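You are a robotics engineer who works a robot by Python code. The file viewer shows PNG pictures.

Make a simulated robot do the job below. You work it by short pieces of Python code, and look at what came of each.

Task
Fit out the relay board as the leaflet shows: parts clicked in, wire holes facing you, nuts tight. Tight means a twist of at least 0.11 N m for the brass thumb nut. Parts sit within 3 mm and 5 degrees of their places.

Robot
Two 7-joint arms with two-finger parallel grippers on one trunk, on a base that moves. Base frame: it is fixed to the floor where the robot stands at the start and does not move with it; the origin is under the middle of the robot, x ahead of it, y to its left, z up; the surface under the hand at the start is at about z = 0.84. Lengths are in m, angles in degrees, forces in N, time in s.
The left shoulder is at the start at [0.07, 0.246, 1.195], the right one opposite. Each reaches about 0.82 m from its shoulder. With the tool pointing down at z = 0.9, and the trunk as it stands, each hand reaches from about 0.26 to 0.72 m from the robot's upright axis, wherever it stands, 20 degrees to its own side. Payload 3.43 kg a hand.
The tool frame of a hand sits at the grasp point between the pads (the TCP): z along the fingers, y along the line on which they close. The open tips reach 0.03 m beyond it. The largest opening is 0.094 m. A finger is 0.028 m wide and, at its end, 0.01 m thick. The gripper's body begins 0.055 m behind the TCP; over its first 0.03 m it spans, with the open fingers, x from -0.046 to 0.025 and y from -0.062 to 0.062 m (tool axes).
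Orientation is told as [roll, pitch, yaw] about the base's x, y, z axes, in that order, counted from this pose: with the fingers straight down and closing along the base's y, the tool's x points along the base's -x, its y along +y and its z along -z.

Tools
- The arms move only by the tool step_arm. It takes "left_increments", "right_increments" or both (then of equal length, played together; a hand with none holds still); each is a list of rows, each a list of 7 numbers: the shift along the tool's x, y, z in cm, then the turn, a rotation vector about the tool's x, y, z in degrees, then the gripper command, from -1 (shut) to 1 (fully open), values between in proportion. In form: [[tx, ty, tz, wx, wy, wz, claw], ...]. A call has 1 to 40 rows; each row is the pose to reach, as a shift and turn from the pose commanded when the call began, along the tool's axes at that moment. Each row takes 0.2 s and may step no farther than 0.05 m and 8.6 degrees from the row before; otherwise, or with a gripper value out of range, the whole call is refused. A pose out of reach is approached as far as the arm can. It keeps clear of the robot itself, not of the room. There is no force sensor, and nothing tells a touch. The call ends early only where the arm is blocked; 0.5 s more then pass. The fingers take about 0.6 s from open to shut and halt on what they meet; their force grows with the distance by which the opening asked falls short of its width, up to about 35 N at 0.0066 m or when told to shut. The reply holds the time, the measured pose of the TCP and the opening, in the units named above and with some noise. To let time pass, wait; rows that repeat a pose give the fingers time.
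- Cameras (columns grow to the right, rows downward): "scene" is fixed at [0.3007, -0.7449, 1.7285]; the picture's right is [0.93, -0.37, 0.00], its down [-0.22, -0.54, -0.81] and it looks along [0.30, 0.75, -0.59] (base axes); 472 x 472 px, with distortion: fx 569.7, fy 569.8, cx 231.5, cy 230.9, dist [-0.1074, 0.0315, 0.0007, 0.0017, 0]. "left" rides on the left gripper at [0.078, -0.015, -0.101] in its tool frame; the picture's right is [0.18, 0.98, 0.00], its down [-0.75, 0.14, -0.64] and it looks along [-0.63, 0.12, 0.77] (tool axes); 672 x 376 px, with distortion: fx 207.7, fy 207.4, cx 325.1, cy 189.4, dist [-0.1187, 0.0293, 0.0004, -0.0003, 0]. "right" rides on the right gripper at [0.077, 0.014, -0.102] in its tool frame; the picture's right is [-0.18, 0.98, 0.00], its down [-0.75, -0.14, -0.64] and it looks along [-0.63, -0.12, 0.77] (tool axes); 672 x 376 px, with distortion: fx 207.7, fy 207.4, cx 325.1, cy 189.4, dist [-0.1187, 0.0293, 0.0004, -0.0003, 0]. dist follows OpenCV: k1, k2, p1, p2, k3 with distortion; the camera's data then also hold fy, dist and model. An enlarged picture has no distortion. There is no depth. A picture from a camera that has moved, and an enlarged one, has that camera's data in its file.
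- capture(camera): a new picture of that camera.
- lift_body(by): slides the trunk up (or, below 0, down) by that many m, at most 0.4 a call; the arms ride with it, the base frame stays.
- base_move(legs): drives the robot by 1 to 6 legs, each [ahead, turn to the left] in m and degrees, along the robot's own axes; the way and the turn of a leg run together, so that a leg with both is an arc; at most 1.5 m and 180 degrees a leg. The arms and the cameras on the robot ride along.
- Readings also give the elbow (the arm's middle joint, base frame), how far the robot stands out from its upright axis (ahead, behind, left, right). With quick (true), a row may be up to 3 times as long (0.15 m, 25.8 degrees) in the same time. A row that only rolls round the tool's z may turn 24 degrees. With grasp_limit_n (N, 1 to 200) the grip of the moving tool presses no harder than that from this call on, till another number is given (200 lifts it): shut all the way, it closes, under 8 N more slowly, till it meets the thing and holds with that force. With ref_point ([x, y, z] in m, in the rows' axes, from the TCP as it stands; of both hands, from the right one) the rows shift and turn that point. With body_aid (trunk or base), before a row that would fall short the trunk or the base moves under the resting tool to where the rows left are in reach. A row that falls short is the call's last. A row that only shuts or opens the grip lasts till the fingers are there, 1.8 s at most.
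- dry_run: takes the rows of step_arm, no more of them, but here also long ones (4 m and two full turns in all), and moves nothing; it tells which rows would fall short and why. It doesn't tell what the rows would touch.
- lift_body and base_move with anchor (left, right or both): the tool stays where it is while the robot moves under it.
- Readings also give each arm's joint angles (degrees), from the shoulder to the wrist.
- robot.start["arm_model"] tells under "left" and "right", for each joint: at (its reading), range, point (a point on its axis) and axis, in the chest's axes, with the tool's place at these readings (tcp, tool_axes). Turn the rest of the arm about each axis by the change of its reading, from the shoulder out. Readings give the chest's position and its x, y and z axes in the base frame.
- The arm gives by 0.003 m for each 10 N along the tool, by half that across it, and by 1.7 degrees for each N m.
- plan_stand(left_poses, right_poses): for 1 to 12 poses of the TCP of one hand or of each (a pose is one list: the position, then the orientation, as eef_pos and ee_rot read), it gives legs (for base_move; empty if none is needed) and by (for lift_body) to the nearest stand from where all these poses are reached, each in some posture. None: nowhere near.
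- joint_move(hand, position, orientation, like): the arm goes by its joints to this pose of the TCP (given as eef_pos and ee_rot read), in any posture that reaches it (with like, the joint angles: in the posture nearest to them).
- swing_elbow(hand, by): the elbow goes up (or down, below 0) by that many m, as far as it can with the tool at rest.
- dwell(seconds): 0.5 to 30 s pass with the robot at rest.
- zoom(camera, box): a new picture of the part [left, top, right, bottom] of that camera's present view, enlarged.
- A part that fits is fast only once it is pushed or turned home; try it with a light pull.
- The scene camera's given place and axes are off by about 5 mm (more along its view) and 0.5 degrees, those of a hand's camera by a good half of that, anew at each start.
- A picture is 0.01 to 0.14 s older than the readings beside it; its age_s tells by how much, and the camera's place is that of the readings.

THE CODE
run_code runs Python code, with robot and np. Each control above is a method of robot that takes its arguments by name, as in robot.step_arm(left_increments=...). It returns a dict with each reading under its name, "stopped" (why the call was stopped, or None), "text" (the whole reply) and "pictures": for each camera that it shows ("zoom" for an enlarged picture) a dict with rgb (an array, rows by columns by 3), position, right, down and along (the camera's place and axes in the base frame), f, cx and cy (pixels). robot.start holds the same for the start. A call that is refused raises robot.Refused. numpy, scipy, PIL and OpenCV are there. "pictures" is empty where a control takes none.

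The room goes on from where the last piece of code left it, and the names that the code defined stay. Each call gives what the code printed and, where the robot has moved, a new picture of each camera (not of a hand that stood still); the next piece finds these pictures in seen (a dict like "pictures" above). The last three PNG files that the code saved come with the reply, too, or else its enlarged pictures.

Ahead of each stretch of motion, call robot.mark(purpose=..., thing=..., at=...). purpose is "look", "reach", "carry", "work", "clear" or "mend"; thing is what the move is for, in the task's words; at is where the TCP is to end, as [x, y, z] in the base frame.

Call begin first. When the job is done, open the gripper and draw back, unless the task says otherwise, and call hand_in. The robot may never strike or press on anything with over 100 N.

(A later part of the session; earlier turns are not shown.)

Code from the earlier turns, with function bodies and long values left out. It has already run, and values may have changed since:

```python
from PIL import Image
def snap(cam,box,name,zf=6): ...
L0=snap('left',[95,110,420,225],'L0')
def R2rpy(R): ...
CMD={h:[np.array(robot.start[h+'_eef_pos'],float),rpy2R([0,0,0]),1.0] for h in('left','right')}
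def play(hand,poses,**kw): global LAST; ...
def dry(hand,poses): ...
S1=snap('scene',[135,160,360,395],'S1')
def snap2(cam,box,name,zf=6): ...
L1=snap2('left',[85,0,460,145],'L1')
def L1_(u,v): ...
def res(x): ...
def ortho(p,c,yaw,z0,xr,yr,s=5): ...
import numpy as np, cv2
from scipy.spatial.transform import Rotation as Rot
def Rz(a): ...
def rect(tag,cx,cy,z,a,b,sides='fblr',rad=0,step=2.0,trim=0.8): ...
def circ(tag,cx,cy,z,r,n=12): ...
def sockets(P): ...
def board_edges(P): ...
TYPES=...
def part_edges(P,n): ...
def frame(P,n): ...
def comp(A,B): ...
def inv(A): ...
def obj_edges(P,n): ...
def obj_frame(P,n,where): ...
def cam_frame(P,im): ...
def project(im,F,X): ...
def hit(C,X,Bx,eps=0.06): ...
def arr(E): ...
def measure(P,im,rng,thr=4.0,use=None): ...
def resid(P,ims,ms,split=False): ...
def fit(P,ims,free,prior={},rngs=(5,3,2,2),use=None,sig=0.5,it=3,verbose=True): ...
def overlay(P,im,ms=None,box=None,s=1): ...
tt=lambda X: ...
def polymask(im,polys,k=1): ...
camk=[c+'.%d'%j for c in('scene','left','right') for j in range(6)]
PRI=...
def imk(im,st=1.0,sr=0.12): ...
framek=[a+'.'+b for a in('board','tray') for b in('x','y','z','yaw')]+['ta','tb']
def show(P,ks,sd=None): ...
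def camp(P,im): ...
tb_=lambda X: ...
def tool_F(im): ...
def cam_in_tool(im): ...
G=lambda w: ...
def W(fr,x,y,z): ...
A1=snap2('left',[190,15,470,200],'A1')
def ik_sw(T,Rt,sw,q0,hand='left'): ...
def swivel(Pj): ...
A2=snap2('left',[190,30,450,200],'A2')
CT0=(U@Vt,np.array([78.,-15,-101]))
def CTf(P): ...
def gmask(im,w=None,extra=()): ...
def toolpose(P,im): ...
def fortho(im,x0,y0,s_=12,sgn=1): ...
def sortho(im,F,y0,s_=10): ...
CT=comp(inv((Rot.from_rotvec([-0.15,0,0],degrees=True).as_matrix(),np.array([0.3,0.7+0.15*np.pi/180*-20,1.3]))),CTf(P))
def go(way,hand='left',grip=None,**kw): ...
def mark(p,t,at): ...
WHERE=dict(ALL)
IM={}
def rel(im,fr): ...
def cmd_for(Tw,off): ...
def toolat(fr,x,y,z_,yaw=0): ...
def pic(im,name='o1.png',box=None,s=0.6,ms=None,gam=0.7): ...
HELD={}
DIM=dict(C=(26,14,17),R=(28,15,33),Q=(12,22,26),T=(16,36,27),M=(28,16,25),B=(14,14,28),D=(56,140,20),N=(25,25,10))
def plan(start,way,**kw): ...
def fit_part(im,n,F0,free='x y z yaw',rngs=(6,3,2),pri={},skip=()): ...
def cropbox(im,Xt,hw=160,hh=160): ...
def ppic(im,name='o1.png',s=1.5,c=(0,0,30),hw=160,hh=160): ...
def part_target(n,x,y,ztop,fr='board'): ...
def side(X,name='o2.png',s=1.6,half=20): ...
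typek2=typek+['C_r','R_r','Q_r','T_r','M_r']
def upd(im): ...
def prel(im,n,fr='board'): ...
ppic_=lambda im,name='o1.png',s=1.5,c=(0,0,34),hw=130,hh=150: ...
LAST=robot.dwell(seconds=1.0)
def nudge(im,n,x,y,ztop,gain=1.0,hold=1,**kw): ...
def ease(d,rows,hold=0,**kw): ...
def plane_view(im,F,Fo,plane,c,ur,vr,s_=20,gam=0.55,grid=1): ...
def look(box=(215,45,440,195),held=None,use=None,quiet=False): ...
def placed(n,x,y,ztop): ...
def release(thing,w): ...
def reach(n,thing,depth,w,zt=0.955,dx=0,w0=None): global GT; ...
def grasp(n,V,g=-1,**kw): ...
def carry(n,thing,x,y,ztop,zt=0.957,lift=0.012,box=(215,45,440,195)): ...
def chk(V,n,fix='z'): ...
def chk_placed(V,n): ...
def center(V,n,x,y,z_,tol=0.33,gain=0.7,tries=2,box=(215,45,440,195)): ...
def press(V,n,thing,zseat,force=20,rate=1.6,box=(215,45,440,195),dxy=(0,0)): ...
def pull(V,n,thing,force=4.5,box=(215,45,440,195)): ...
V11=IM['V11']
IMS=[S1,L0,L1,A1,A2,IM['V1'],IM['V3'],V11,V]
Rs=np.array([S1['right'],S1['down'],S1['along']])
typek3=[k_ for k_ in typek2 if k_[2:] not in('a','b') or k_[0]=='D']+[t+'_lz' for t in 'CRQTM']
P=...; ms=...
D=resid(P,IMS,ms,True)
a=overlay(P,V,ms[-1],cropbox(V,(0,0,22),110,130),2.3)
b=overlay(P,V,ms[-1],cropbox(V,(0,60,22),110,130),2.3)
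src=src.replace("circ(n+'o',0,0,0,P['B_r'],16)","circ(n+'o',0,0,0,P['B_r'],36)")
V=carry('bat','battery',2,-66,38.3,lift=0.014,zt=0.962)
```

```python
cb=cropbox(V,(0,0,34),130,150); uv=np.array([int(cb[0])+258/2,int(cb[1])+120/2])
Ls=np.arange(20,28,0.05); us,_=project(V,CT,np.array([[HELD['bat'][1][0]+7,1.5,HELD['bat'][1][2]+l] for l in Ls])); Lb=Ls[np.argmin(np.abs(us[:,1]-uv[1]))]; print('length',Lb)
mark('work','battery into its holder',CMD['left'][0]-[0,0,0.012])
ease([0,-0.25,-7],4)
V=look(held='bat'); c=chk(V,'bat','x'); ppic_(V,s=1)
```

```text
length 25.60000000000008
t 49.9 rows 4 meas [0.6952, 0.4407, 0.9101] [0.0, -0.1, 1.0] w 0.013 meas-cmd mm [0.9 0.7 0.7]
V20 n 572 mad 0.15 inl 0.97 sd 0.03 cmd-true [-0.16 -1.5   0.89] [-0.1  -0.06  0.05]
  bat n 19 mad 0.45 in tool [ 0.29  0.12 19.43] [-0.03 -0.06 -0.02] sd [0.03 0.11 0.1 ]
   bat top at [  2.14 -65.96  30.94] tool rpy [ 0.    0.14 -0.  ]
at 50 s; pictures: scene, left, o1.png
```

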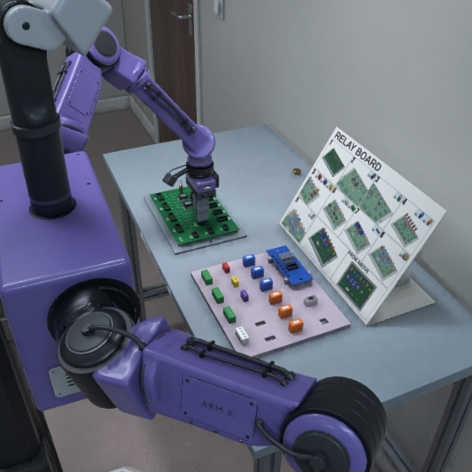

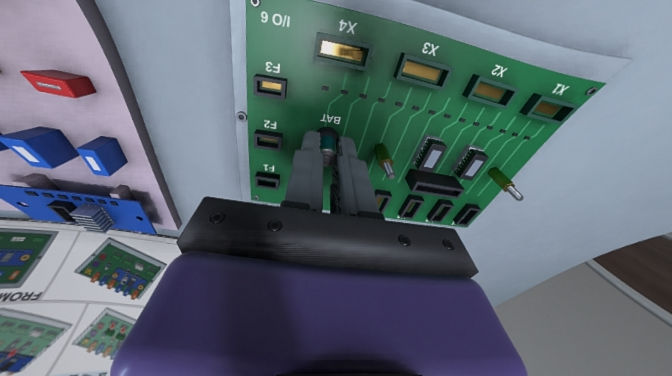

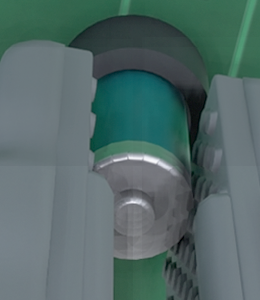

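```python
V,c=press(V,'bat','battery',25.6)
if abs(c[2]-25.6)<0.5: V,c=pull(V,'bat','battery')
ppic_(V,s=1)
```

```text
t 51.7 rows 9 meas [0.6944, 0.4399, 0.9048] [0.1, -0.3, 1.0] w 0.013 meas-cmd mm [ 0.1 -0.1  7. ]
V21 n 513 mad 0.15 inl 0.96 sd 0.03 cmd-true [-0.09 -1.49 -5.31] [-0.3   0.1   0.04]
  bat n 19 mad 0.42 in tool [ 0.29  0.28 19.47] [-0.03 -0.06 -0.02] sd [0.03 0.09 0.09]
   bat top at [  2.13 -65.74  25.46] tool rpy [ 0.2  -0.02  0.01]
  force 20 N
t 52.6 rows 3 meas [0.6945, 0.44, 0.9048] [0.1, -0.1, 1.1] w 0.013 meas-cmd mm [ 0.2  0.  -0.3]
V22 n 515 mad 0.14 inl 0.97 sd 0.03 cmd-true [-0.18 -1.56  1.96] [-0.23  0.    0.03]
  bat n 19 mad 0.32 in tool [ 0.29  0.3  19.5 ] [-0.03 -0.06 -0.02] sd [0.03 0.08 0.1 ]
   bat top at [  2.18 -65.68  25.43] tool rpy [0.13 0.08 0.02]
  pull 4.5 N
at 53 s; pictures: scene, left, o1.png
```

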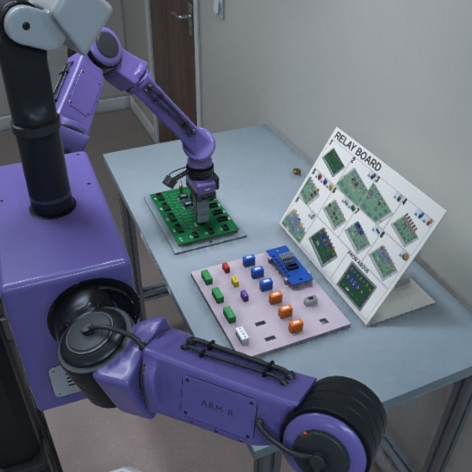

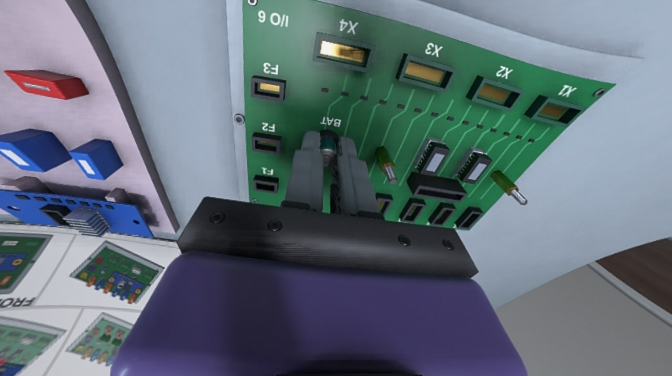

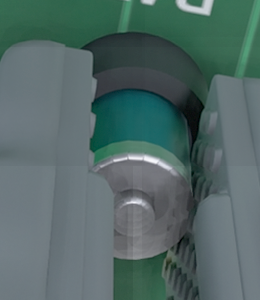

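```python
release('battery',24); placed('bat',2.1,-65.9,25.5)
offT=(np.array([0.6,-0.95,1.1]),np.array([-0.15,-0.05,0.03])); offB=(np.array([0.0,-1.35,0.7]),np.array([-0.1,0.05,0.05]))
V=reach('or3','orange relay for K1',14,24)
assert np.abs(V['T'][1]-GT[1]).max()<2
V=grasp('or3',V)
V=carry('or3','orange relay for K1',60,108,43.2)
ppic(V,s=2,c=(0,0,32),hw=130,hh=170)
side(comp(V['T'],HELD['or3'])[1]-[0,0,25],'o2.png',s=2.2)
```

```text
t 53.4 rows 1 meas [0.6946, 0.4402, 0.9048] [-0.3, 0.1, 0.9] w 0.0239 meas-cmd mm [0.3 0.2 0.7]
t 57.1 rows 16 meas [0.7487, 0.0988, 0.8923] [-0.1, 0.1, 1.1] w 0.0239 meas-cmd mm [-0.3  0.2 -0.1]
V23 n 330 mad 0.39 inl 0.87 sd 0.04 cmd-true [ 0.2  -1.35  1.4 ] [ 0.03 -0.28 -0.04]
  tool-goal [ 0.4  0.4 -0.3] [-0.17  0.23  0.07] [125.8, 0.3, 24.1, 98.9, -25.1, -40.4, 56.3]
t 57.7 rows 2 meas [0.7484, 0.0977, 0.8918] [-0.1, 0.1, 1.1] w 0.0138 meas-cmd mm [-0.6 -0.6 -0.6]
V24 n 292 mad 0.35 inl 0.88 sd 0.04 cmd-true [ 0.51 -0.82  1.51] [ 0.06 -0.19 -0.05]
  or3 n 29 mad 0.12 in tool [ 0.42 -0.02 15.59] [ 0.2  -0.15  0.05] sd [0.06 0.05 0.05 0.51]
  in tray [-0.38 -0.5  -0.  ]
t 62.3 rows 21 meas [0.7496, 0.6165, 0.919] [-0.2, 0.1, 1.1] w 0.0138 meas-cmd mm [0.5 1.2 1.3]
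V25 n 373 mad 0.15 inl 0.97 sd 0.07 cmd-true [-0.11 -2.1   0.39] [ 0.   -0.12 -0.02]
  or3 n 29 mad 0.16 in tool [ 0.37 -0.03 15.59] [ 0.2  -0.15 -0.05] sd [0.05 0.04 0.03 0.47]
   or3 top at [ 60.13 108.71  43.51] tool rpy [-0.1   0.18  0.07]
at 62 s; pictures: scene, left, o1.png, o2.png
```

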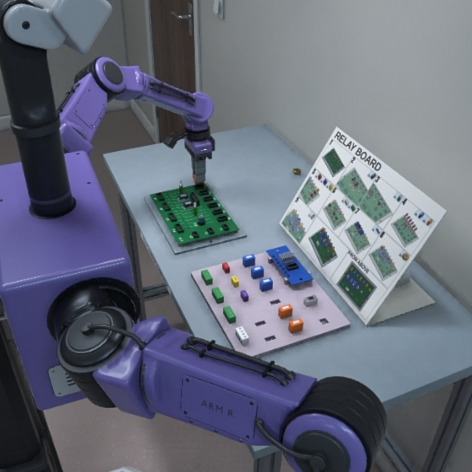

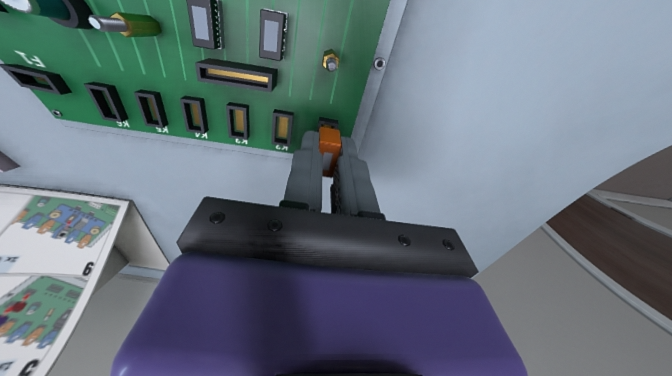

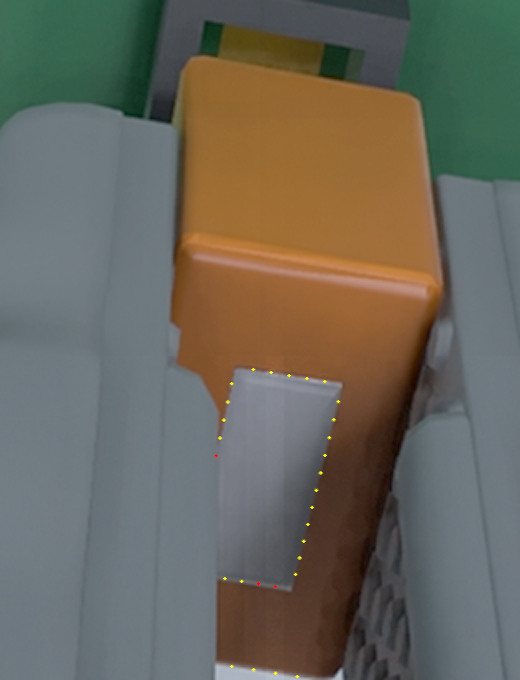

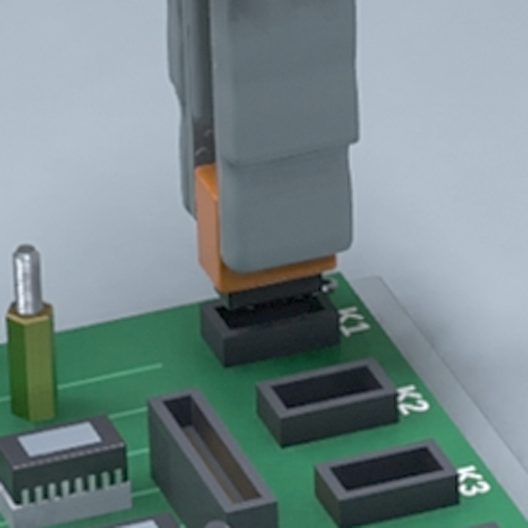

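```python
src=src.replace("        if t!='C':\n","        E+=rect(n+'Bot',0,0,-h+r,a-2*r,b-2*r,'f',rad=r,trim=0.6,step=1.0)\n        if t!='C':\n").replace("-b/2+r,b/2-r,-h,-r-lz))","-b/2+r,b/2-r,-h+r,-r-lz))").replace("im.get('skip',())","im.get('skip',('Bot',))")
open('mf.py','w').write(src); exec(src)
for t in 'CRQTM': P[t+'_h']=P[t+'_z']
def fit_part2(im,n,fix='z',quiet=False):
    F0=comp(im['T'],HELD[n]); key=im['name']+':'+n; Q=dict(P); e=Rot.from_matrix(F0[0]).as_euler('xyz',degrees=True)
    for k_,v in zip('x y z roll pitch yaw'.split(),[*F0[1],*e]): Q[key+'.'+k_]=v
    j=dict(im); j['objs']={n:key}; j['skip']=('T.l','T.r'); w=DIM[TYPES[n]][1]
    m=np.zeros(im['rgb'].shape[:2],np.uint8)
    for s_ in(-1,1):
      for b in [(-14,14.5,s_*(w/2-.7),s_*(w/2+11),-45,30.8),(-14,14.5,s_*(w/2-2.6),s_*(w/2+11),-45,7)]:
        c=np.array([[x,y,z_] for x in b[0:2] for y in b[2:4] for z_ in b[4:6]],float); u,d=project(im,CT,c)
        if s_==-1 or b[5]<10 or True: cv2.fillConvexPoly(m,cv2.convexHull(np.int32(u)),1) if (s_==-1 or b[5]<10) else None
    j['mask']=m; j['skip']=('T.l','T.r','V')
    ks=[key+'.'+k_ for k_ in 'x y z roll pitch yaw'.split()]; sg=dict(x=1,y=1,z=1,roll=0.05,pitch=0.5,yaw=0.1); sg[fix]=0.03
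    Q,sd,ms=fit(Q,[j],ks,{k_:(Q[k_],sg[k_.split('.')[-1]]) for k_ in ks},rngs=(6,3,2),verbose=False)
    rr=resid(Q,[j],ms); F=frame(Q,key); H=comp(inv(im['T']),F); im['part']=(Q,j,ms[0])
    Fb_=comp(inv(frame(P,'board')),F); pl=Fb_[1]+Fb_[0]@[0,0,-P[TYPES[n]+'_h']-7]
    if not quiet: print(' ',n,'n',len(rr),'mad %.2f'%np.median(np.abs(rr)),'in tool',H[1].round(2),'top',Fb_[1].round(2),'rpy',Rot.from_matrix(Fb_[0]).as_euler('xyz',degrees=True).round(2),'plug',pl.round(2))
    return H
H=fit_part2(V,'or3'); ppic(V,s=1.5,c=(0,0,32),hw=130,hh=170)
p_=side(comp(V['T'],HELD['or3'])[1]-[0,0,25],None)
Image.fromarray(plane_view(p_,cam_frame(P,p_),frame(P,'board'),'y',108.7-5,(40,80),(25,0),20)).save('o2.png')
```

```text
or3 n 38 mad 0.14 in tool [ 0.31 -0.03 15.59] top [ 60.19 108.71  43.51] rpy [ 0.11 -0.35  0.11] plug [ 60.39 108.77  11.28]
at 62 s; pictures: o1.png, o2.png
```

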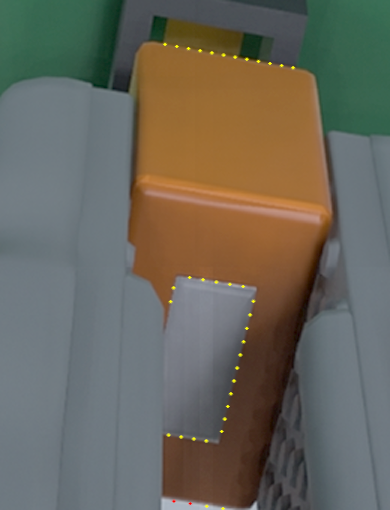

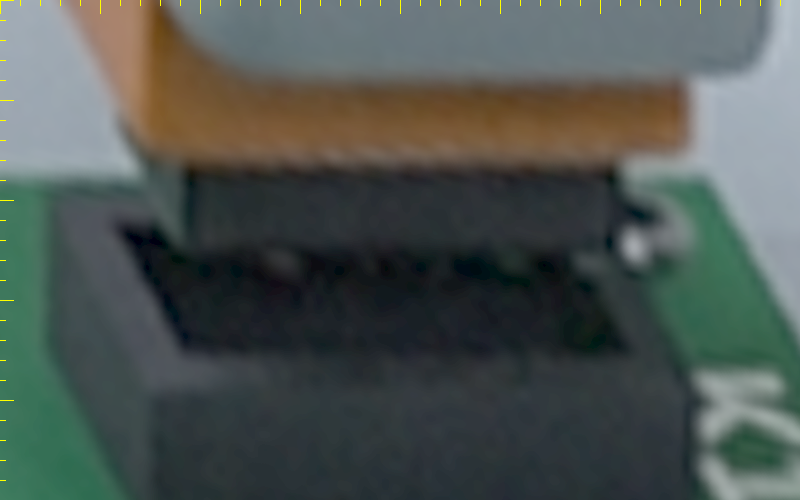

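```python
def seat(V,n,thing,x,y,zs,zc,force=20,tol=0.35):
    V,ok=center(V,n,x,y,zc,tol=tol)
    assert ok,'not centred'
    V,c=press(V,n,thing,zs,force=force)
    assert abs(c[2]-zs)<0.35,'not seated'
    V,c2=pull(V,n,thing)
    assert abs(c2[2]-c[2])<0.2 and V['off'][0][2]>1.4,'came loose'
    return V,c2
def fit_part(im,n,F0,free='x y z yaw',rngs=(6,3,2),pri={},skip=()):
    key=im['name']+':'+n; Q=dict(P); e=Rot.from_matrix(F0[0]).as_euler('xyz',degrees=True)
    for k_,v in zip('x y z roll pitch yaw'.split(),[*F0[1],*e]): Q[key+'.'+k_]=v
    j=dict(im); j['objs']={n:key}; j['skip']=tuple(skip)+('Bot',); gmask(j,w=max(im['read']['left_gripper_width']*1000,DIM[TYPES[n]][1])+2.0)
    ks=[key+'.'+k_ for k_ in free.split()]
    Q,sd,ms=fit(Q,[j],ks,{k_:(Q[k_],pri.get(k_.split('.')[-1],1.0)) for k_ in ks},rngs=rngs,verbose=False)
    rr=resid(Q,[j],ms); F=frame(Q,key); H=comp(inv(im['T']),F)
    print(' ',n,'n',len(rr),'mad %.2f'%np.median(np.abs(rr)),'in tool',H[1].round(2))
    im['part']=(Q,j,ms[0]); return F,H
V,c=seat(V,'or3','orange relay for K1',60.05,108,33.15,42.0)
ppic_(V,s=1)
```

```text
t 63.2 rows 2 meas [0.7484, 0.6158, 0.9157] [-0.2, 0.1, 1.1] w 0.0138 meas-cmd mm [-0.7  1.  -0.5]
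V26 n 370 mad 0.16 inl 0.97 sd 0.07 cmd-true [ 0.18 -1.51  0.95] [-0.01 -0.14 -0.04]
   or3 top at [ 59.77 107.64  41.44] tool rpy [-0.09  0.19  0.09]
t 63.6 rows 2 meas [0.7484, 0.6158, 0.9157] [-0.1, 0.1, 1.1] w 0.0138 meas-cmd mm [-0.9  0.7 -0.5]
V27 n 368 mad 0.15 inl 0.97 sd 0.07 cmd-true [ 0.27 -1.3   1.  ] [-0.02 -0.12 -0.04]
   or3 top at [ 59.88 107.68  41.39] tool rpy [-0.08  0.17  0.09]
t 65.9 rows 11 meas [0.7484, 0.6154, 0.9079] [0.1, 0.0, 1.2] w 0.0138 meas-cmd mm [-0.9  0.3  6.4]
V28 n 342 mad 0.17 inl 0.95 sd 0.07 cmd-true [-0.1  -1.49 -5.53] [-0.23 -0.09 -0.04]
  or3 n 29 mad 0.21 in tool [ 0.37 -0.01 15.63]
   or3 top at [ 60.26 107.94  33.24] tool rpy [0.14 0.14 0.09]
  force 20 N
t 66.8 rows 3 meas [0.7484, 0.6156, 0.908] [-0.1, 0.1, 1.1] w 0.0138 meas-cmd mm [-0.9  0.5 -1. ]
V29 n 343 mad 0.16 inl 0.96 sd 0.06 cmd-true [-0.16 -1.65  1.94] [-0.05 -0.16 -0.04]
  or3 n 29 mad 0.19 in tool [ 0.37 -0.02 15.63]
   or3 top at [ 60.3  108.04  33.25] tool rpy [-0.05  0.22  0.1 ]
  pull 4.5 N
at 67 s; pictures: scene, left, o1.png
```

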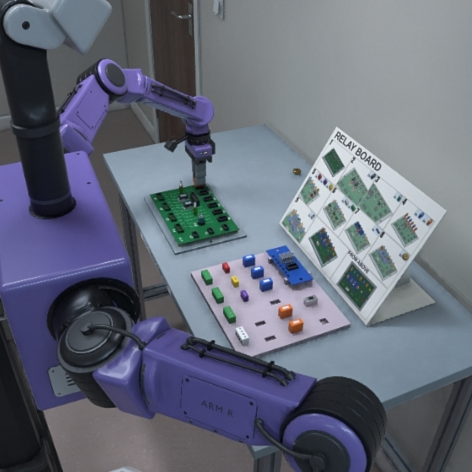

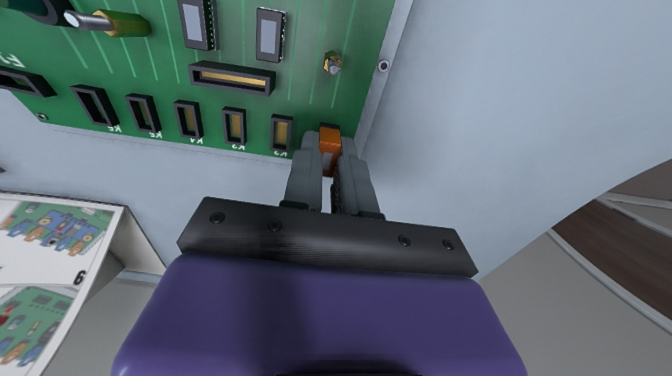

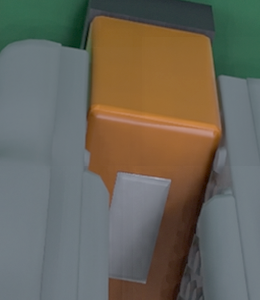

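```python
OFFS=np.array([0.12,-1.3,0.85])
def ease(d,rows,hold=0,**kw):
    p0,R_t,g=CMD['left']; d=frame(P,'board')[0]@np.array(d,float)/1000
    return play('left',[(p0+np.r_[d[:2],d[2]*(i+1)/rows],R_t,g) for i in range(rows)]+[(p0+d,R_t,g)]*hold,**kw)
def err(V,n,x,y,z_): return np.array([x,y,z_])-comp(inv(frame(P,'board')),comp(V['T'],HELD[n]))[1]
def seat(V,n,thing,x,y,zs,zc,force=20,box=(215,45,440,195)):
    e=err(V,n,x,y,zc); d=e+0.6*(OFFS-V['off'][0])
    for i in range(3):
        if np.abs(e[:2]).max()<(0.4 if i==0 else 0.45): break
        assert i<2,'not centred'
        ease([d[0],d[1],d[2] if i==0 else 0],2); V=look(box=box,held=n); prel(V,n); e=err(V,n,x,y,zc); d=0.8*e
    V,c=press(V,n,thing,zs,force=force,dxy=d[:2],rate=2.0,box=box)
    globals()['V']=V
    assert abs(c[2]-zs)<0.35,'not seated'
    V,c2=pull(V,n,thing,box=box)
    globals()['V']=V
    assert abs(c2[2]-c[2])<0.2 and V['off'][0][2]>1.4,'came loose'
    return V,c2
PREV=['or3','orange relay for K1',24,c]
def do(n,thing,depth,w,x,y,zs,plug,zt=0.957,force=20):
    global V
    release(PREV[1],PREV[2]); placed(PREV[0],*PREV[3])
    V=reach(n,thing,depth,w); assert np.abs(V['T'][1]-GT[1]).max()<2
    V=grasp(n,V); assert abs(LAST['left_gripper_width']*1000-DIM[TYPES[n]][1]+1.2)<1.2
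    V=carry(n,thing,x,y,zs+plug+1.8,zt=zt)
    V,c=seat(V,n,thing,x,y,zs,zs+plug+0.8,force=force)
    PREV[:]=[n,thing,w,c]; ppic_(V,s=0.8)
offT=(np.array([0.5,-1.1,1.25]),np.array([-0.05,-0.12,0.0])); offB=(np.array([0.0,-1.6,0.6]),np.array([-0.05,-0.05,0.0]))
do('bl3','blue relay for K2',14,24,60.05,72,33.2,8)
```

```text
t 67.5 rows 1 meas [0.7484, 0.615, 0.9083] [-0.2, 0.1, 1.1] w 0.0238 meas-cmd mm [-0.9 -0.1  0.3]
t 71.2 rows 16 meas [0.746, 0.2427, 0.892] [-0.1, -0.1, 1.1] w 0.0238 meas-cmd mm [-0.2  0.3 -0.5]
V30 n 243 mad 0.35 inl 0.85 sd 0.05 cmd-true [-0.11 -1.21  1.41] [ 0.19 -0.48 -0.12]
  tool-goal [ 0.61  0.11 -0.16] [-0.24  0.36  0.12] [130.2, 19.2, 13.4, 106.1, -34.4, -38.5, 44.2]
t 71.7 rows 1 meas [0.7456, 0.243, 0.8932] [-0.1, -0.1, 1.1] w 0.014 meas-cmd mm [-0.6  0.6  0.7]
V31 n 205 mad 0.30 inl 0.91 sd 0.06 cmd-true [ 0.81 -1.57  0.5 ] [ 0.19 -0.06 -0.09]
  bl3 n 29 mad 0.13 in tool [-0.06  0.06 16.75]
  in tray [-0.23  0.46  0.  ]
t 75.3 rows 16 meas [0.7493, 0.5799, 0.9186] [-0.1, -0.1, 1.1] w 0.014 meas-cmd mm [-0.1  0.9  0.1]
V32 n 471 mad 0.19 inl 0.96 sd 0.04 cmd-true [-0.61 -1.64  0.63] [-0.01 -0.06 -0.14]
  bl3 n 29 mad 0.11 in tool [-0.15  0.05 16.75]
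   bl3 top at [60.75 72.01 42.97] tool rpy [-0.04  0.01  0.14]
t 76.1 rows 2 meas [0.7496, 0.5793, 0.9181] [-0.1, -0.1, 1.1] w 0.014 meas-cmd mm [0.5 0.1 0.4]
V33 n 472 mad 0.21 inl 0.98 sd 0.04 cmd-true [ 0.23 -1.52  0.64] [-0.03 -0.06 -0.14]
   bl3 top at [59.65 72.11 42.12] tool rpy [-0.02  0.01  0.14]
t 78.0 rows 9 meas [0.7498, 0.581, 0.9079] [0.0, -0.3, 1.1] w 0.014 meas-cmd mm [0.4 1.9 5.2]
V34 n 461 mad 0.21 inl 0.97 sd 0.04 cmd-true [ 0.21 -1.42 -4.95] [-0.27  0.13 -0.12]
  bl3 n 29 mad 0.08 in tool [-0.15  0.06 16.76]
   bl3 top at [60.04 71.99 32.74] tool rpy [ 0.21 -0.19  0.12]
  force 19 N
Traceback (most recent call last):
  File "code47", line 30, in <module>
    do('bl3','blue relay for K2',14,24,60.05,72,33.2,8)
    ~~^^^^^^^^^^^^^^^^^^^^^^^^^^^^^^^^^^^^^^^^^^^^^^^^^
  File "code47", line 27, in do
    V,c=seat(V,n,thing,x,y,zs,zs+plug+0.8,force=force)
        ~~~~^^^^^^^^^^^^^^^^^^^^^^^^^^^^^^^^^^^^^^^^^^
  File "code47", line 15, in seat
    assert abs(c[2]-zs)<0.35,'not seated'
           ^^^^^^^^^^^^^^^^^
AssertionError: not seated
at 78 s; pictures: scene, left, 595_zoom.png, 596_zoom.png, 597_zoom.png
```

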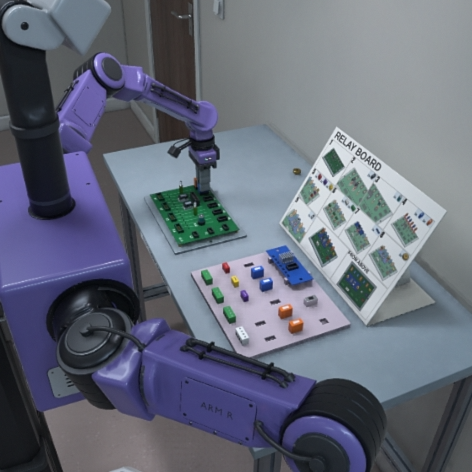

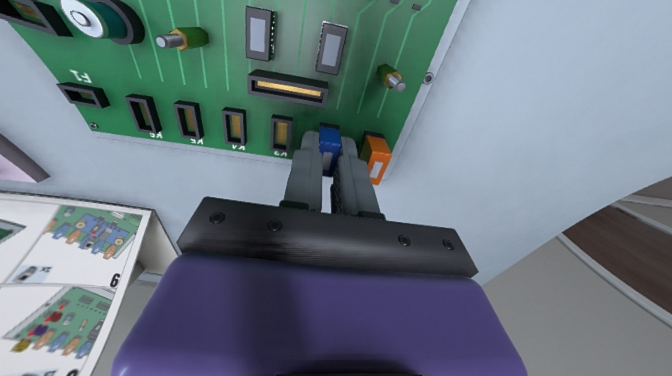

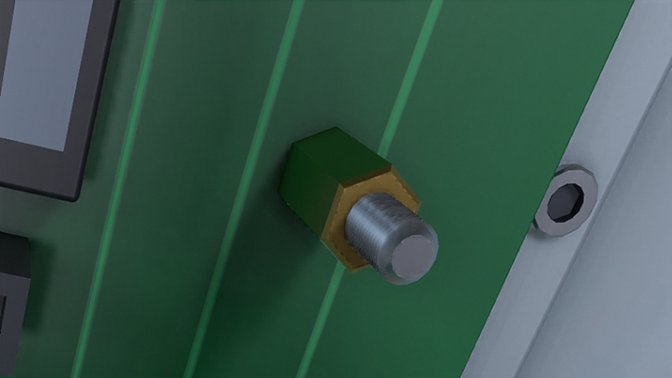

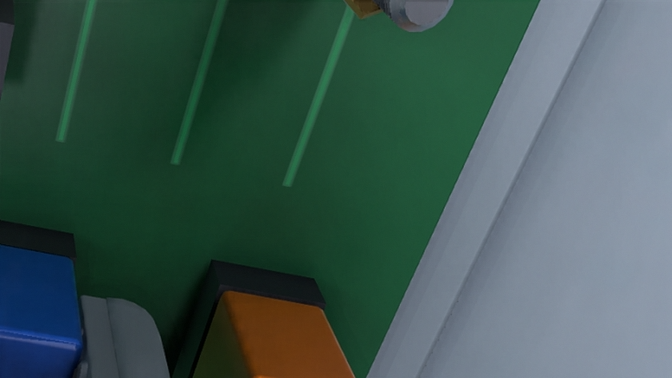

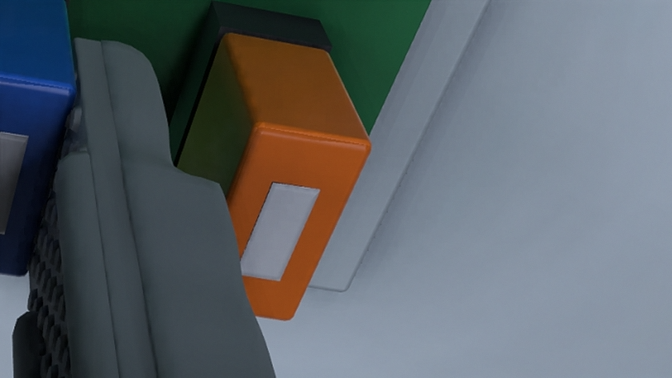

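```python
v=IM['V30']; pic(v,ms=v['ms'],s=0.7)
import collections
def bytag(P,im,ms):
    D=resid(P,[im],[ms],True); o=collections.defaultdict(list)
    for n,m in ms.items():
        for t,r,sg in zip(m['tags'],D[im['name'],n],m['sg']): o[t.split('.c')[0]].append(r*(sg if sg else 1))
    return {t:(len(x),round(float(np.median(x)),1)) for t,x in o.items()}
print(bytag(P,v,v['ms']))
```

```text
{'tray.l': (13, 0.1), 'bl2L.f': (5, -0.0), 'bl2L.b': (5, -0.3), 'bl2L.l': (11, 0.1), 'bl2L.r': (11, -0.3), 'bl2T.b': (7, 0.8), 'bl2T.r': (16, -0.1), 'bl2V-1-1': (14, 0.9), 'bl3L.f': (5, 0.6), 'bl3L.b': (5, -0.1), 'bl3L.l': (11, 0.1), 'bl3L.r': (11, 0.2), 'bl3T.b': (8, 2.0), 'bl3T.l': (6, 0.8), 'bl3V-11': (14, 0.5), 'yelL.f': (9, -0.1), 'yelL.b': (9, 0.4), 'yelL.l': (2, 1.2), 'yelL.r': (2, 1.8), 'yelT.b': (12, -1.0), 'yelT.r': (1, 1.9), 'yelV-1-1': (4, 1.0), 'yelV11': (9, -0.4), 'redL.f': (9, -0.3), 'redL.b': (9, 0.8), 'redL.l': (1, -2.5), 'redL.r': (2, -1.9), 'redT.b': (12, 0.0), 'redT.l': (5, 0.8), 'redV-11': (7, -0.6), 'redV1-1': (8, 0.5)}
at 78 s; pictures: o1.png
```

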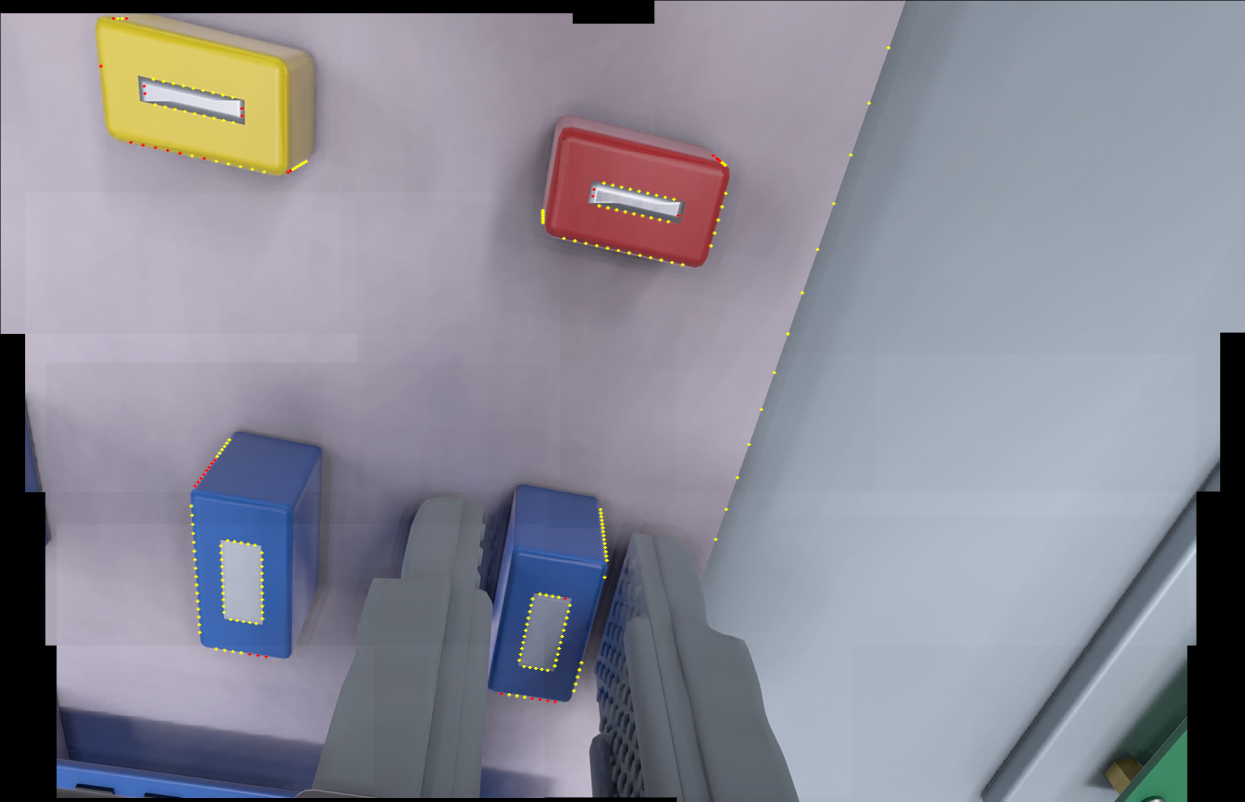

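```python
HELD['bl3']=(HELD['bl3'][0],HELD['bl3'][1]+[0,0,-0.45]); c=chk(V,'bl3','z')
V,c2=pull(V,'bl3','blue relay for K2'); PREV[:]=['bl3','blue relay for K2',24,c2]
src=src.replace("    if n=='tray': return rect('tray',0,0,0,P['ta'],P['tb'],step=6,trim=3),[]\n","""    if n=='tray': return rect('tray',0,0,0,P['ta'],P['tb'],step=3,trim=3),[]
    if n[:2]=='pk': t=TYPES[n[2:]]; return rect(n,P[n[2:]+'.x'],P[n[2:]+'.y'],0,P[t+'_pa'],P[t+'_pb'],step=1.2),[]
""").replace("    if n in('board','tray'): return frame(P,n)\n","    if n in('board','tray'): return frame(P,n)\n    if n[:2]=='pk': return frame(P,'tray')\n")
open('mf.py','w').write(src); exec(src)
P.update(C_pa=22.6,C_pb=10.6,R_pa=23.6,R_pb=11.6,B_pa=15.6,B_pb=15.6,Q_pa=8.6,Q_pb=17.6,T_pa=11.6,T_pb=31.6,M_pa=23.6,M_pb=11.6)
S3=snap('scene',[185,240,355,365],'S3')
for n in TYPES:
    if WHERE[n]!='tray': WHERE['pk'+n]='tray'
S3['objs']={n:w for n,w in WHERE.items() if w=='tray'}; S3['name']='S3'
Q,sd,ms=fit(P,[S3],'C_pa C_pb R_pa R_pb B_pa B_pb'.split(),{},rngs=(4,2,2)); show(Q,'C_pa C_pb R_pa R_pb B_pa B_pb'.split()); P=Q
print({k_:v for k_,v in bytag(P,S3,ms[0]).items() if k_[:2]=='pk'})
ppic_(V,s=0.8)
```

```text
bl3 n 29 mad 0.13 in tool [ 0.16 -0.01 16.31]
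   bl3 top at [59.73 71.93 33.19] tool rpy [ 0.21 -0.19  0.12]
t 78.8 rows 3 meas [0.7499, 0.5812, 0.908] [0.0, 0.0, 1.1] w 0.014 meas-cmd mm [ 0.5  2.1 -1.6]
V35 n 460 mad 0.21 inl 0.97 sd 0.04 cmd-true [ 0.04 -1.6   1.95] [-0.05 -0.09 -0.12]
  bl3 n 29 mad 0.13 in tool [ 0.16 -0.01 16.31]
   bl3 top at [59.84 72.04 33.19] tool rpy [0.   0.04 0.12]
  pull 4.5 N
edges 1725 mad px 0.19
C_pa 22.88, C_pb 10.88, R_pa 23.83, R_pb 11.85, B_pa 16.28, B_pb 16.28
{'pkchip1.f': (8, -0.1), 'pkchip1.b': (8, -0.2), 'pkchip1.l': (18, -0.1), 'pkchip1.r': (18, -0.2), 'pkchip2.f': (8, -0.1), 'pkchip2.b': (8, -0.1), 'pkchip2.l': (18, 0.0), 'pkchip2.r': (18, 0.1), 'pkor3.f': (9, -0.2), 'pkor3.b': (9, -0.2), 'pkor3.l': (19, -0.1), 'pkor3.r': (19, -0.1), 'pkbl3.f': (9, -0.1), 'pkbl3.b': (9, -0.1), 'pkbl3.l': (19, -0.0), 'pkbl3.r': (19, -0.0), 'pkbat.f': (13, -0.2), 'pkbat.b': (13, -0.1), 'pkbat.l': (13, -0.2), 'pkbat.r': (13, -0.1)}
at 79 s; pictures: scene, o1.png
```

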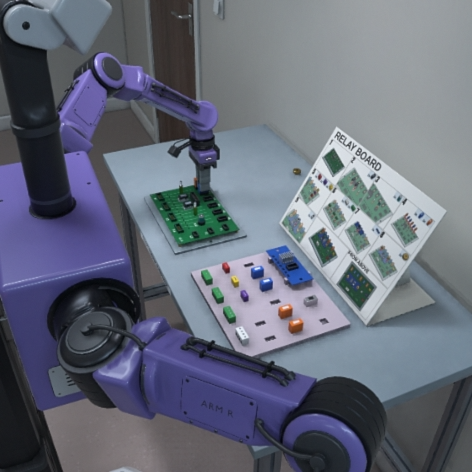

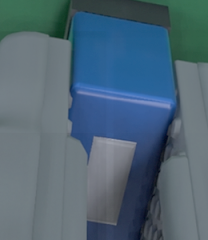

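```python
P.update(C_pa=22.8,C_pb=10.8,R_pa=23.8,R_pb=11.8,B_pa=16.2,B_pb=16.2,Q_pa=8.8,Q_pb=17.8,T_pa=11.8,T_pb=31.8,M_pa=23.8,M_pb=11.8)
_look=look; TB=(120,0,540,205)
def look(box=(215,45,440,195),held=None,**kw):
    if CMD['left'][0][1]<0.32: box=TB
    return _look(box=box,held=held,**kw)
_placed=placed
def placed(n,*a): _placed(n,*a); WHERE['pk'+n]='tray'
release(PREV[1],PREV[2]); placed(PREV[0],*PREV[3])
V=reach('bl2','blue relay for K3',14,24)
print(bytag(P,V,V['ms'])); pic(V,ms=V['ms'],s=0.4)
```

```text
t 79.3 rows 1 meas [0.7494, 0.5793, 0.9103] [0.0, 0.0, 1.1] w 0.0239 meas-cmd mm [-0.   0.2  1.7]
t 83.1 rows 17 meas [0.7472, 0.1956, 0.8927] [0.0, 0.1, 1.1] w 0.0239 meas-cmd mm [0.1 1.2 0.2]
V36 n 507 mad 0.33 inl 0.84 sd 0.02 cmd-true [ 1.03 -1.32  0.79] [ 0.06 -0.24 -0.12]
  tool-goal [-0.53  0.22  0.46] [-0.11  0.12  0.12] [129.1, 13.0, 17.2, 105.4, -31.9, -38.4, 48.9]
{'tray.l': (48, 0.0), 'or2L.b': (4, -0.4), 'or2L.l': (9, -0.0), 'or2T.b': (8, 0.4), 'or2V-1-1': (5, -1.0), 'or2V11': (14, -0.0), 'bl1L.f': (5, 0.2), 'bl1L.b': (5, -0.3), 'bl1L.l': (11, -0.1), 'bl1L.r': (11, -0.1), 'bl1T.b': (7, 0.9), 'bl1T.r': (16, 0.3), 'bl1V-1-1': (14, -0.8), 'bl2L.f': (5, 0.7), 'bl2L.b': (5, -0.1), 'bl2L.l': (11, 0.1), 'bl2L.r': (11, 0.2), 'bl2T.b': (8, 1.5), 'bl2T.l': (16, 0.8), 'bl2V-11': (14, 1.0), 'purL.f': (9, -0.1), 'purL.b': (9, 0.1), 'purL.l': (2, -0.5), 'purL.r': (2, 0.8), 'purT.b': (12, -1.4), 'purT.r': (5, 0.0), 'purV-1-1': (2, 0.2), 'purV11': (8, 0.4), 'yelL.f': (9, -0.4), 'yelL.b': (9, 0.3), 'yelL.l': (2, 1.8), 'yelL.r': (2, -1.9), 'yelT.b': (12, -0.1), 'yelT.l': (5, 0.6), 'yelT.r': (5, -0.4), 'yelV-1-1': (9, -0.1), 'yelV-11': (9, -0.4), 'redL.f': (9, -1.4), 'redL.b': (9, 0.4), 'redL.l': (1, 0.4), 'redL.r': (2, 0.4), 'redT.b': (12, -0.5), 'redT.l': (5, 0.5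), 'redV-11': (3, -0.2), 'redV1-1': (9, 0.3), 'pkchip2.b': (2, -1.7), 'pkchip2.l': (6, 0.2), 'pkor3.f': (9, 0.2), 'pkor3.b': (9, -0.9), 'pkor3.l': (19, 0.3), 'pkor3.r': (19, -1.2), 'pkbl3.f': (9, 0.4), 'pkbl3.l': (14, 0.5), 'pkbl3.r': (6, -0.7), 'pkbat.f': (3, 0.2), 'pkbat.b': (10, -0.7), 'pkbat.l': (13, -0.1)}
at 83 s; pictures: scene, left, o1.png
```

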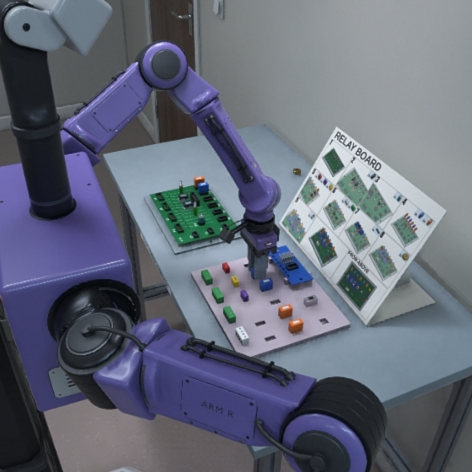

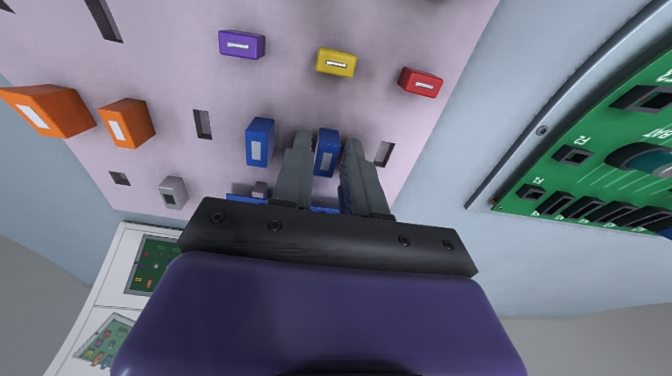

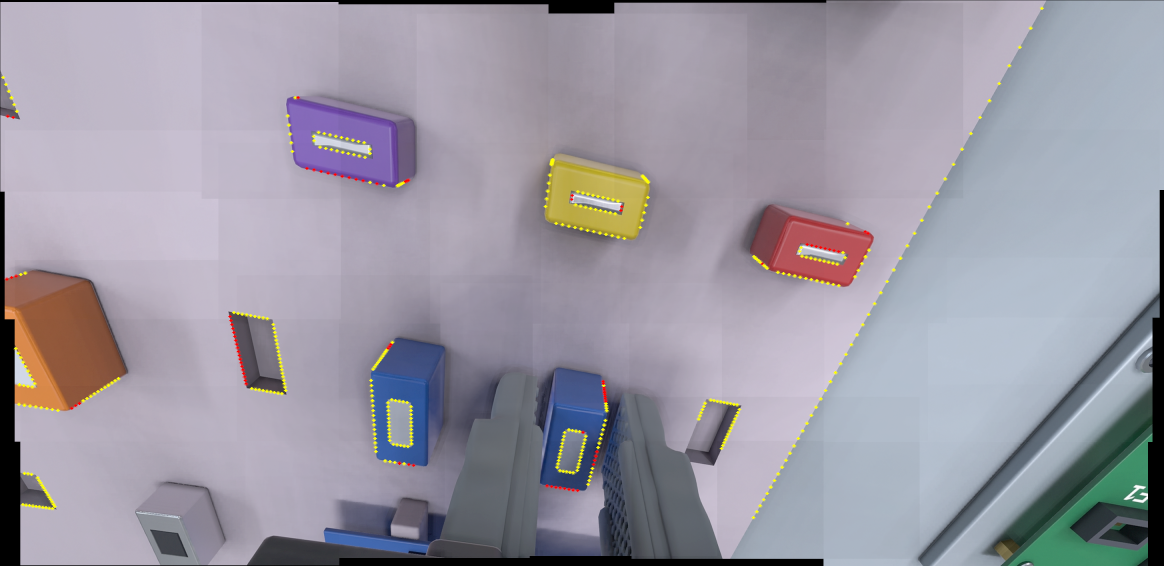

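```python
IMS=[S1,L0,L1,A1,A2,IM['V1'],IM['V11'],IM['V17'],IM['V23'],IM['V30'],V]
for im in IMS: im['wt']=1 if im['name'] in('S1','L0','L1','A1') else 0.7
tk=[t+'_'+k_ for t in 'CRQTM' for k_ in('z','a','b','r','lz')]+[t+'_'+k_ for t in 'CRQM' for k_ in('la','lb')]+['R_pa','R_pb','C_pa','C_pb']
P,sd,ms=fit(P,IMS,sum([imk(i,1.0,0.1) for i in IMS if i['cam']=='left'],[])+tk,PRI,rngs=(3,2,2))
show(P,tk)
D=resid(P,IMS,ms,True)
for im in IMS:
    print(im['name'],'%.2f'%np.median(np.abs(np.concatenate([v for k_,v in D.items() if k_[0]==im['name']]))),[round(float(P.get(im['name']+'.%d'%j,0)),2) for j in range(3,6)],end='; ')
upd(V); print(V['T'][1]-GT[1]); print(bytag(P,V,ms[-1]))
```

```text
edges 15410 mad px 0.13
C_z 10.12, C_a 25.86, C_b 13.94, C_r 0.02, C_lz 0.63, R_z 25.23, R_a 27.46, R_b 14.56, R_r 0.43, R_lz 0.41, Q_z 18.28, Q_a 12.10, Q_b 21.89, Q_r 1.31, Q_lz 0.39, T_z 19.07, T_a 16.01, T_b 35.86, T_r 0.69, T_lz 0.16, M_z 16.97, M_a 27.43, M_b 14.32, M_r -0.01, M_lz 0.06, C_la 16.03, C_lb 8.05, R_la 14.03, R_lb 6.03, Q_la 2.42, Q_lb 11.11, M_la 12.07, M_lb 9.06, R_pa 23.91, R_pb 11.98, C_pa 23.05, C_pb 11.04
S1 0.13 [0.0, 0.0, 0.0]; L0 0.12 [-0.05, -0.04, 0.02]; L1 0.15 [-0.05, 0.02, 0.04]; A1 0.13 [0.1, 0.07, 0.02]; A2 0.31 [0.08, -0.04, 0.02]; V1 0.31 [0.04, -0.03, -0.06]; V11 0.18 [-0.04, -0.0, 0.01]; V17 0.20 [-0.06, 0.01, -0.03]; V23 0.23 [-0.06, -0.03, 0.03]; V30 0.22 [-0.05, -0.06, -0.03]; V36 0.16 [-0.06, -0.08, -0.0]; [-0.5234  0.2314  0.4331]
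{'tray.l': (48, 0.0), 'or2L.b': (4, 0.0), 'or2L.l': (9, 0.6), 'or2T.b': (8, 0.0), 'or2V-1-1': (5, -0.7), 'or2V11': (15, 0.3), 'bl1L.f': (5, 0.2), 'bl1L.b': (5, -0.1), 'bl1L.l': (11, 0.1), 'bl1L.r': (11, 0.1), 'bl1T.b': (7, 0.4), 'bl1T.r': (17, -0.1), 'bl1V-1-1': (15, -0.7), 'bl2L.f': (5, 0.7), 'bl2L.b': (5, 0.0), 'bl2L.l': (11, 0.1), 'bl2L.r': (11, 0.2), 'bl2T.b': (8, 1.0), 'bl2T.l': (17, -0.1), 'bl2V-11': (15, 0.0), 'purL.f': (9, 0.4), 'purL.b': (9, -0.1), 'purL.l': (2, 0.5), 'purL.r': (2, 1.5), 'purT.b': (12, -0.8), 'purT.r': (5, -0.1), 'purV-1-1': (2, 0.9), 'purV11': (9, 0.2), 'yelL.f': (9, -0.1), 'yelL.b': (9, -0.0), 'yelL.l': (2, 2.1), 'yelL.r': (2, -1.8), 'yelT.b': (12, 0.3), 'yelT.l': (5, -0.2), 'yelT.r': (5, -0.7), 'yelV-1-1': (9, -0.3), 'yelV-11': (9, -0.1), 'redL.f': (9, -1.2), 'redL.b': (9, 0.1), 'redL.r': (2, -0.1), 'redT.b': (12, -0.2), 'redT.l': (5, -0.0), 'redV-11': (7, -1.8), 'redV1-1': (9, 0.1), 'pkchip2.b': (2, -0.0), 'pkchip2.l': (6, -0.0), 'pkor3.f': (9, -0.1), 'pkor3.b': (9, -0.4), 'pkor3.l': (19, -0.1), 'pkor3.r': (19, -0.1), 'pkbl3.f': (9, -0.2), 'pkbl3.l': (14, -0.0), 'pkbl3.r': (6, -0.1), 'pkbat.f': (3, 0.4), 'pkbat.b': (10, -0.6), 'pkbat.l': (13, 0.2)}
at 83 s; pictures: none, as the robot has not moved
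```

```python
P.update(C_r=0.05,M_r=0.05,R_pa=24,R_pb=12,C_pa=23,C_pb=11,B_pa=16.4,B_pb=16.4,Q_pa=9,Q_pb=18,T_pa=12,T_pb=32,M_pa=24,M_pb=12)
_imk=imk
def imk(im,st=1.0,sr=0.12): return _imk(im,st,min(sr,0.12))
def finish(n,thing,w,x,y,zs,plug,zt=0.957,force=20):
    global V
    V=grasp(n,V); assert abs(LAST['left_gripper_width']*1000-DIM[TYPES[n]][1]+1.2)<1.2
    V=carry(n,thing,x,y,zs+plug+1.8,zt=zt)
    V,c=seat(V,n,thing,x,y,zs,zs+plug+0.8,force=force)
    PREV[:]=[n,thing,w,c]
def do(n,thing,depth,w,x,y,zs,plug,zt=0.957,force=20):
    global V
    try:
        release(PREV[1],PREV[2]); placed(PREV[0],*PREV[3])
        V=reach(n,thing,depth,w); assert np.abs(V['T'][1]-GT[1]).max()<2
        finish(n,thing,w,x,y,zs,plug,zt,force)
    finally: ppic_(V,s=0.8)
offB=(np.array([-0.15,-1.55,0.6]),np.array([-0.05,-0.05,-0.05]))
try: finish('bl2','blue relay for K3',24,60.05,36,33.2,8)
finally: ppic_(V,s=0.8)
```

```text
t 83.6 rows 1 meas [0.7473, 0.1956, 0.8927] [0.0, 0.1, 1.1] w 0.014 meas-cmd mm [0.2 1.2 0.2]
V37 n 463 mad 0.15 inl 0.95 sd 0.02 cmd-true [ 0.81 -1.43  0.98] [ 0.05 -0.2  -0.12]
  bl2 n 28 mad 0.20 in tool [-0.47 -0.04 16.27]
  in tray [ 0.14  0.26 -0.  ]
t 87.2 rows 16 meas [0.7499, 0.5431, 0.9175] [0.0, 0.1, 1.1] w 0.014 meas-cmd mm [ 0.4 -0.  -0.5]
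V38 n 612 mad 0.20 inl 0.99 sd 0.03 cmd-true [ 0.04 -1.86  1.  ] [ 0.04 -0.16 -0.15]
  bl2 n 28 mad 0.16 in tool [-0.52 -0.05 16.27]
   bl2 top at [59.89 36.27 42.6 ] tool rpy [-0.09  0.11  0.1 ]
t 89.1 rows 9 meas [0.7498, 0.5431, 0.9084] [0.2, -0.1, 1.1] w 0.014 meas-cmd mm [ 0.1 -0.1  6.2]
V39 n 600 mad 0.20 inl 0.98 sd 0.02 cmd-true [-0.07 -1.34 -5.47] [-0.19 -0.06 -0.19]
  bl2 n 28 mad 0.14 in tool [-0.52 -0.04 16.3 ]
   bl2 top at [60.23 35.89 33.24] tool rpy [0.14 0.   0.14]
  force 20 N
t 90.0 rows 3 meas [0.7499, 0.5434, 0.9084] [-0.3, 0.2, 1.2] w 0.014 meas-cmd mm [ 0.2  0.2 -1.3]
V40 n 600 mad 0.19 inl 0.98 sd 0.02 cmd-true [-0.19 -1.59  1.93] [ 0.1  -0.21 -0.2 ]
  bl2 n 28 mad 0.16 in tool [-0.52 -0.05 16.29]
   bl2 top at [60.31 36.05 33.26] tool rpy [-0.15  0.16  0.15]
  pull 4.4 N
at 90 s; pictures: scene, left, o1.png
```

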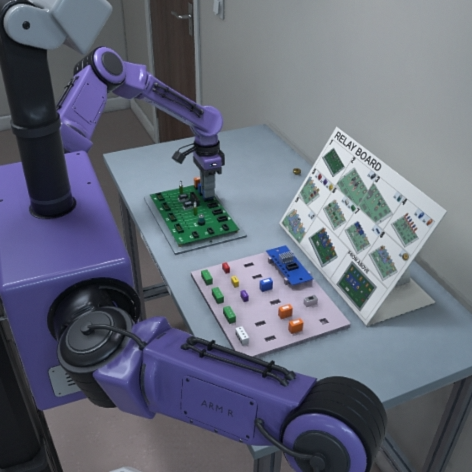

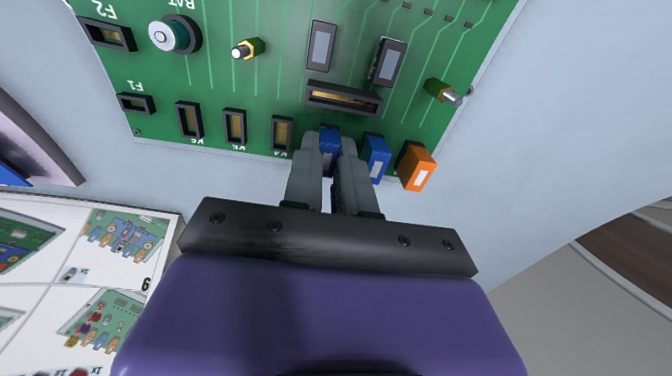

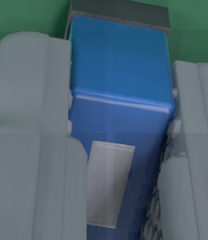

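```python
offT=(np.array([0.65,-1.15,1.15]),np.array([-0.03,-0.15,-0.03])); offB=(np.array([-0.1,-1.6,0.7]),np.array([-0.02,-0.08,-0.08]))
do('or2','orange relay for K4',14,24,60.05,0,33.2,8)
```

```text
t 90.6 rows 1 meas [0.7511, 0.5438, 0.9095] [-0.3, 0.1, 1.3] w 0.0243 meas-cmd mm [1.4 0.6 0.8]
t 95.0 rows 19 meas [0.7498, 0.0487, 0.8933] [-0.1, -0.2, 1.1] w 0.0243 meas-cmd mm [-0.2 -1.7  0.9]
V41 n 608 mad 0.15 inl 0.94 sd 0.02 cmd-true [ 0.97 -0.51  1.13] [ 0.   -0.1  -0.17]
  tool-goal [-0.32 -0.64  0.02] [-0.03 -0.05  0.14] [124.0, -5.5, 27.6, 94.1, -22.9, -43.0, 61.0]
t 95.6 rows 2 meas [0.7488, 0.0501, 0.8923] [-0.1, -0.2, 1.1] w 0.0139 meas-cmd mm [-1.2 -0.7 -0.1]
V42 n 554 mad 0.14 inl 0.96 sd 0.02 cmd-true [ 0.54 -0.77  1.11] [-0.01 -0.06 -0.16]
  or2 n 29 mad 0.12 in tool [ 0.1  -0.02 16.04]
  in tray [0.04 0.04 0.  ]
t 99.9 rows 19 meas [0.751, 0.5073, 0.919] [-0.1, -0.2, 1.1] w 0.0139 meas-cmd mm [0.2 0.2 1.1]
V43 n 677 mad 0.20 inl 0.97 sd 0.03 cmd-true [ 0.14 -1.82  1.  ] [ 0.03  0.02 -0.19]
  or2 n 28 mad 0.16 in tool [ 0.03 -0.02 16.04]
   or2 top at [59.9   0.21 42.7 ] tool rpy [-0.05 -0.1   0.11]
t 101.7 rows 9 meas [0.7512, 0.5078, 0.9082] [0.1, -0.2, 1.2] w 0.0139 meas-cmd mm [0.3 0.6 6.2]
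V44 n 634 mad 0.21 inl 0.94 sd 0.02 cmd-true [ 0.09 -1.38 -5.24] [-0.16  0.15 -0.24]
  or2 n 28 mad 0.16 in tool [ 0.04 -0.   16.07]
   or2 top at [60.11 -0.06 33.01] tool rpy [ 0.13 -0.23  0.16]
  force 19 N
t 102.6 rows 3 meas [0.7513, 0.508, 0.9082] [0.0, -0.1, 1.1] w 0.0139 meas-cmd mm [ 0.4  0.8 -1. ]
V45 n 627 mad 0.20 inl 0.95 sd 0.02 cmd-true [-0.03 -1.53  1.94] [ 0.02 -0.01 -0.25]
  or2 n 28 mad 0.14 in tool [ 0.04 -0.01 16.08]
   or2 top at [60.19  0.03 33.01] tool rpy [-0.04 -0.06  0.17]
  pull 4.5 N
at 103 s; pictures: scene, left, o1.png
```

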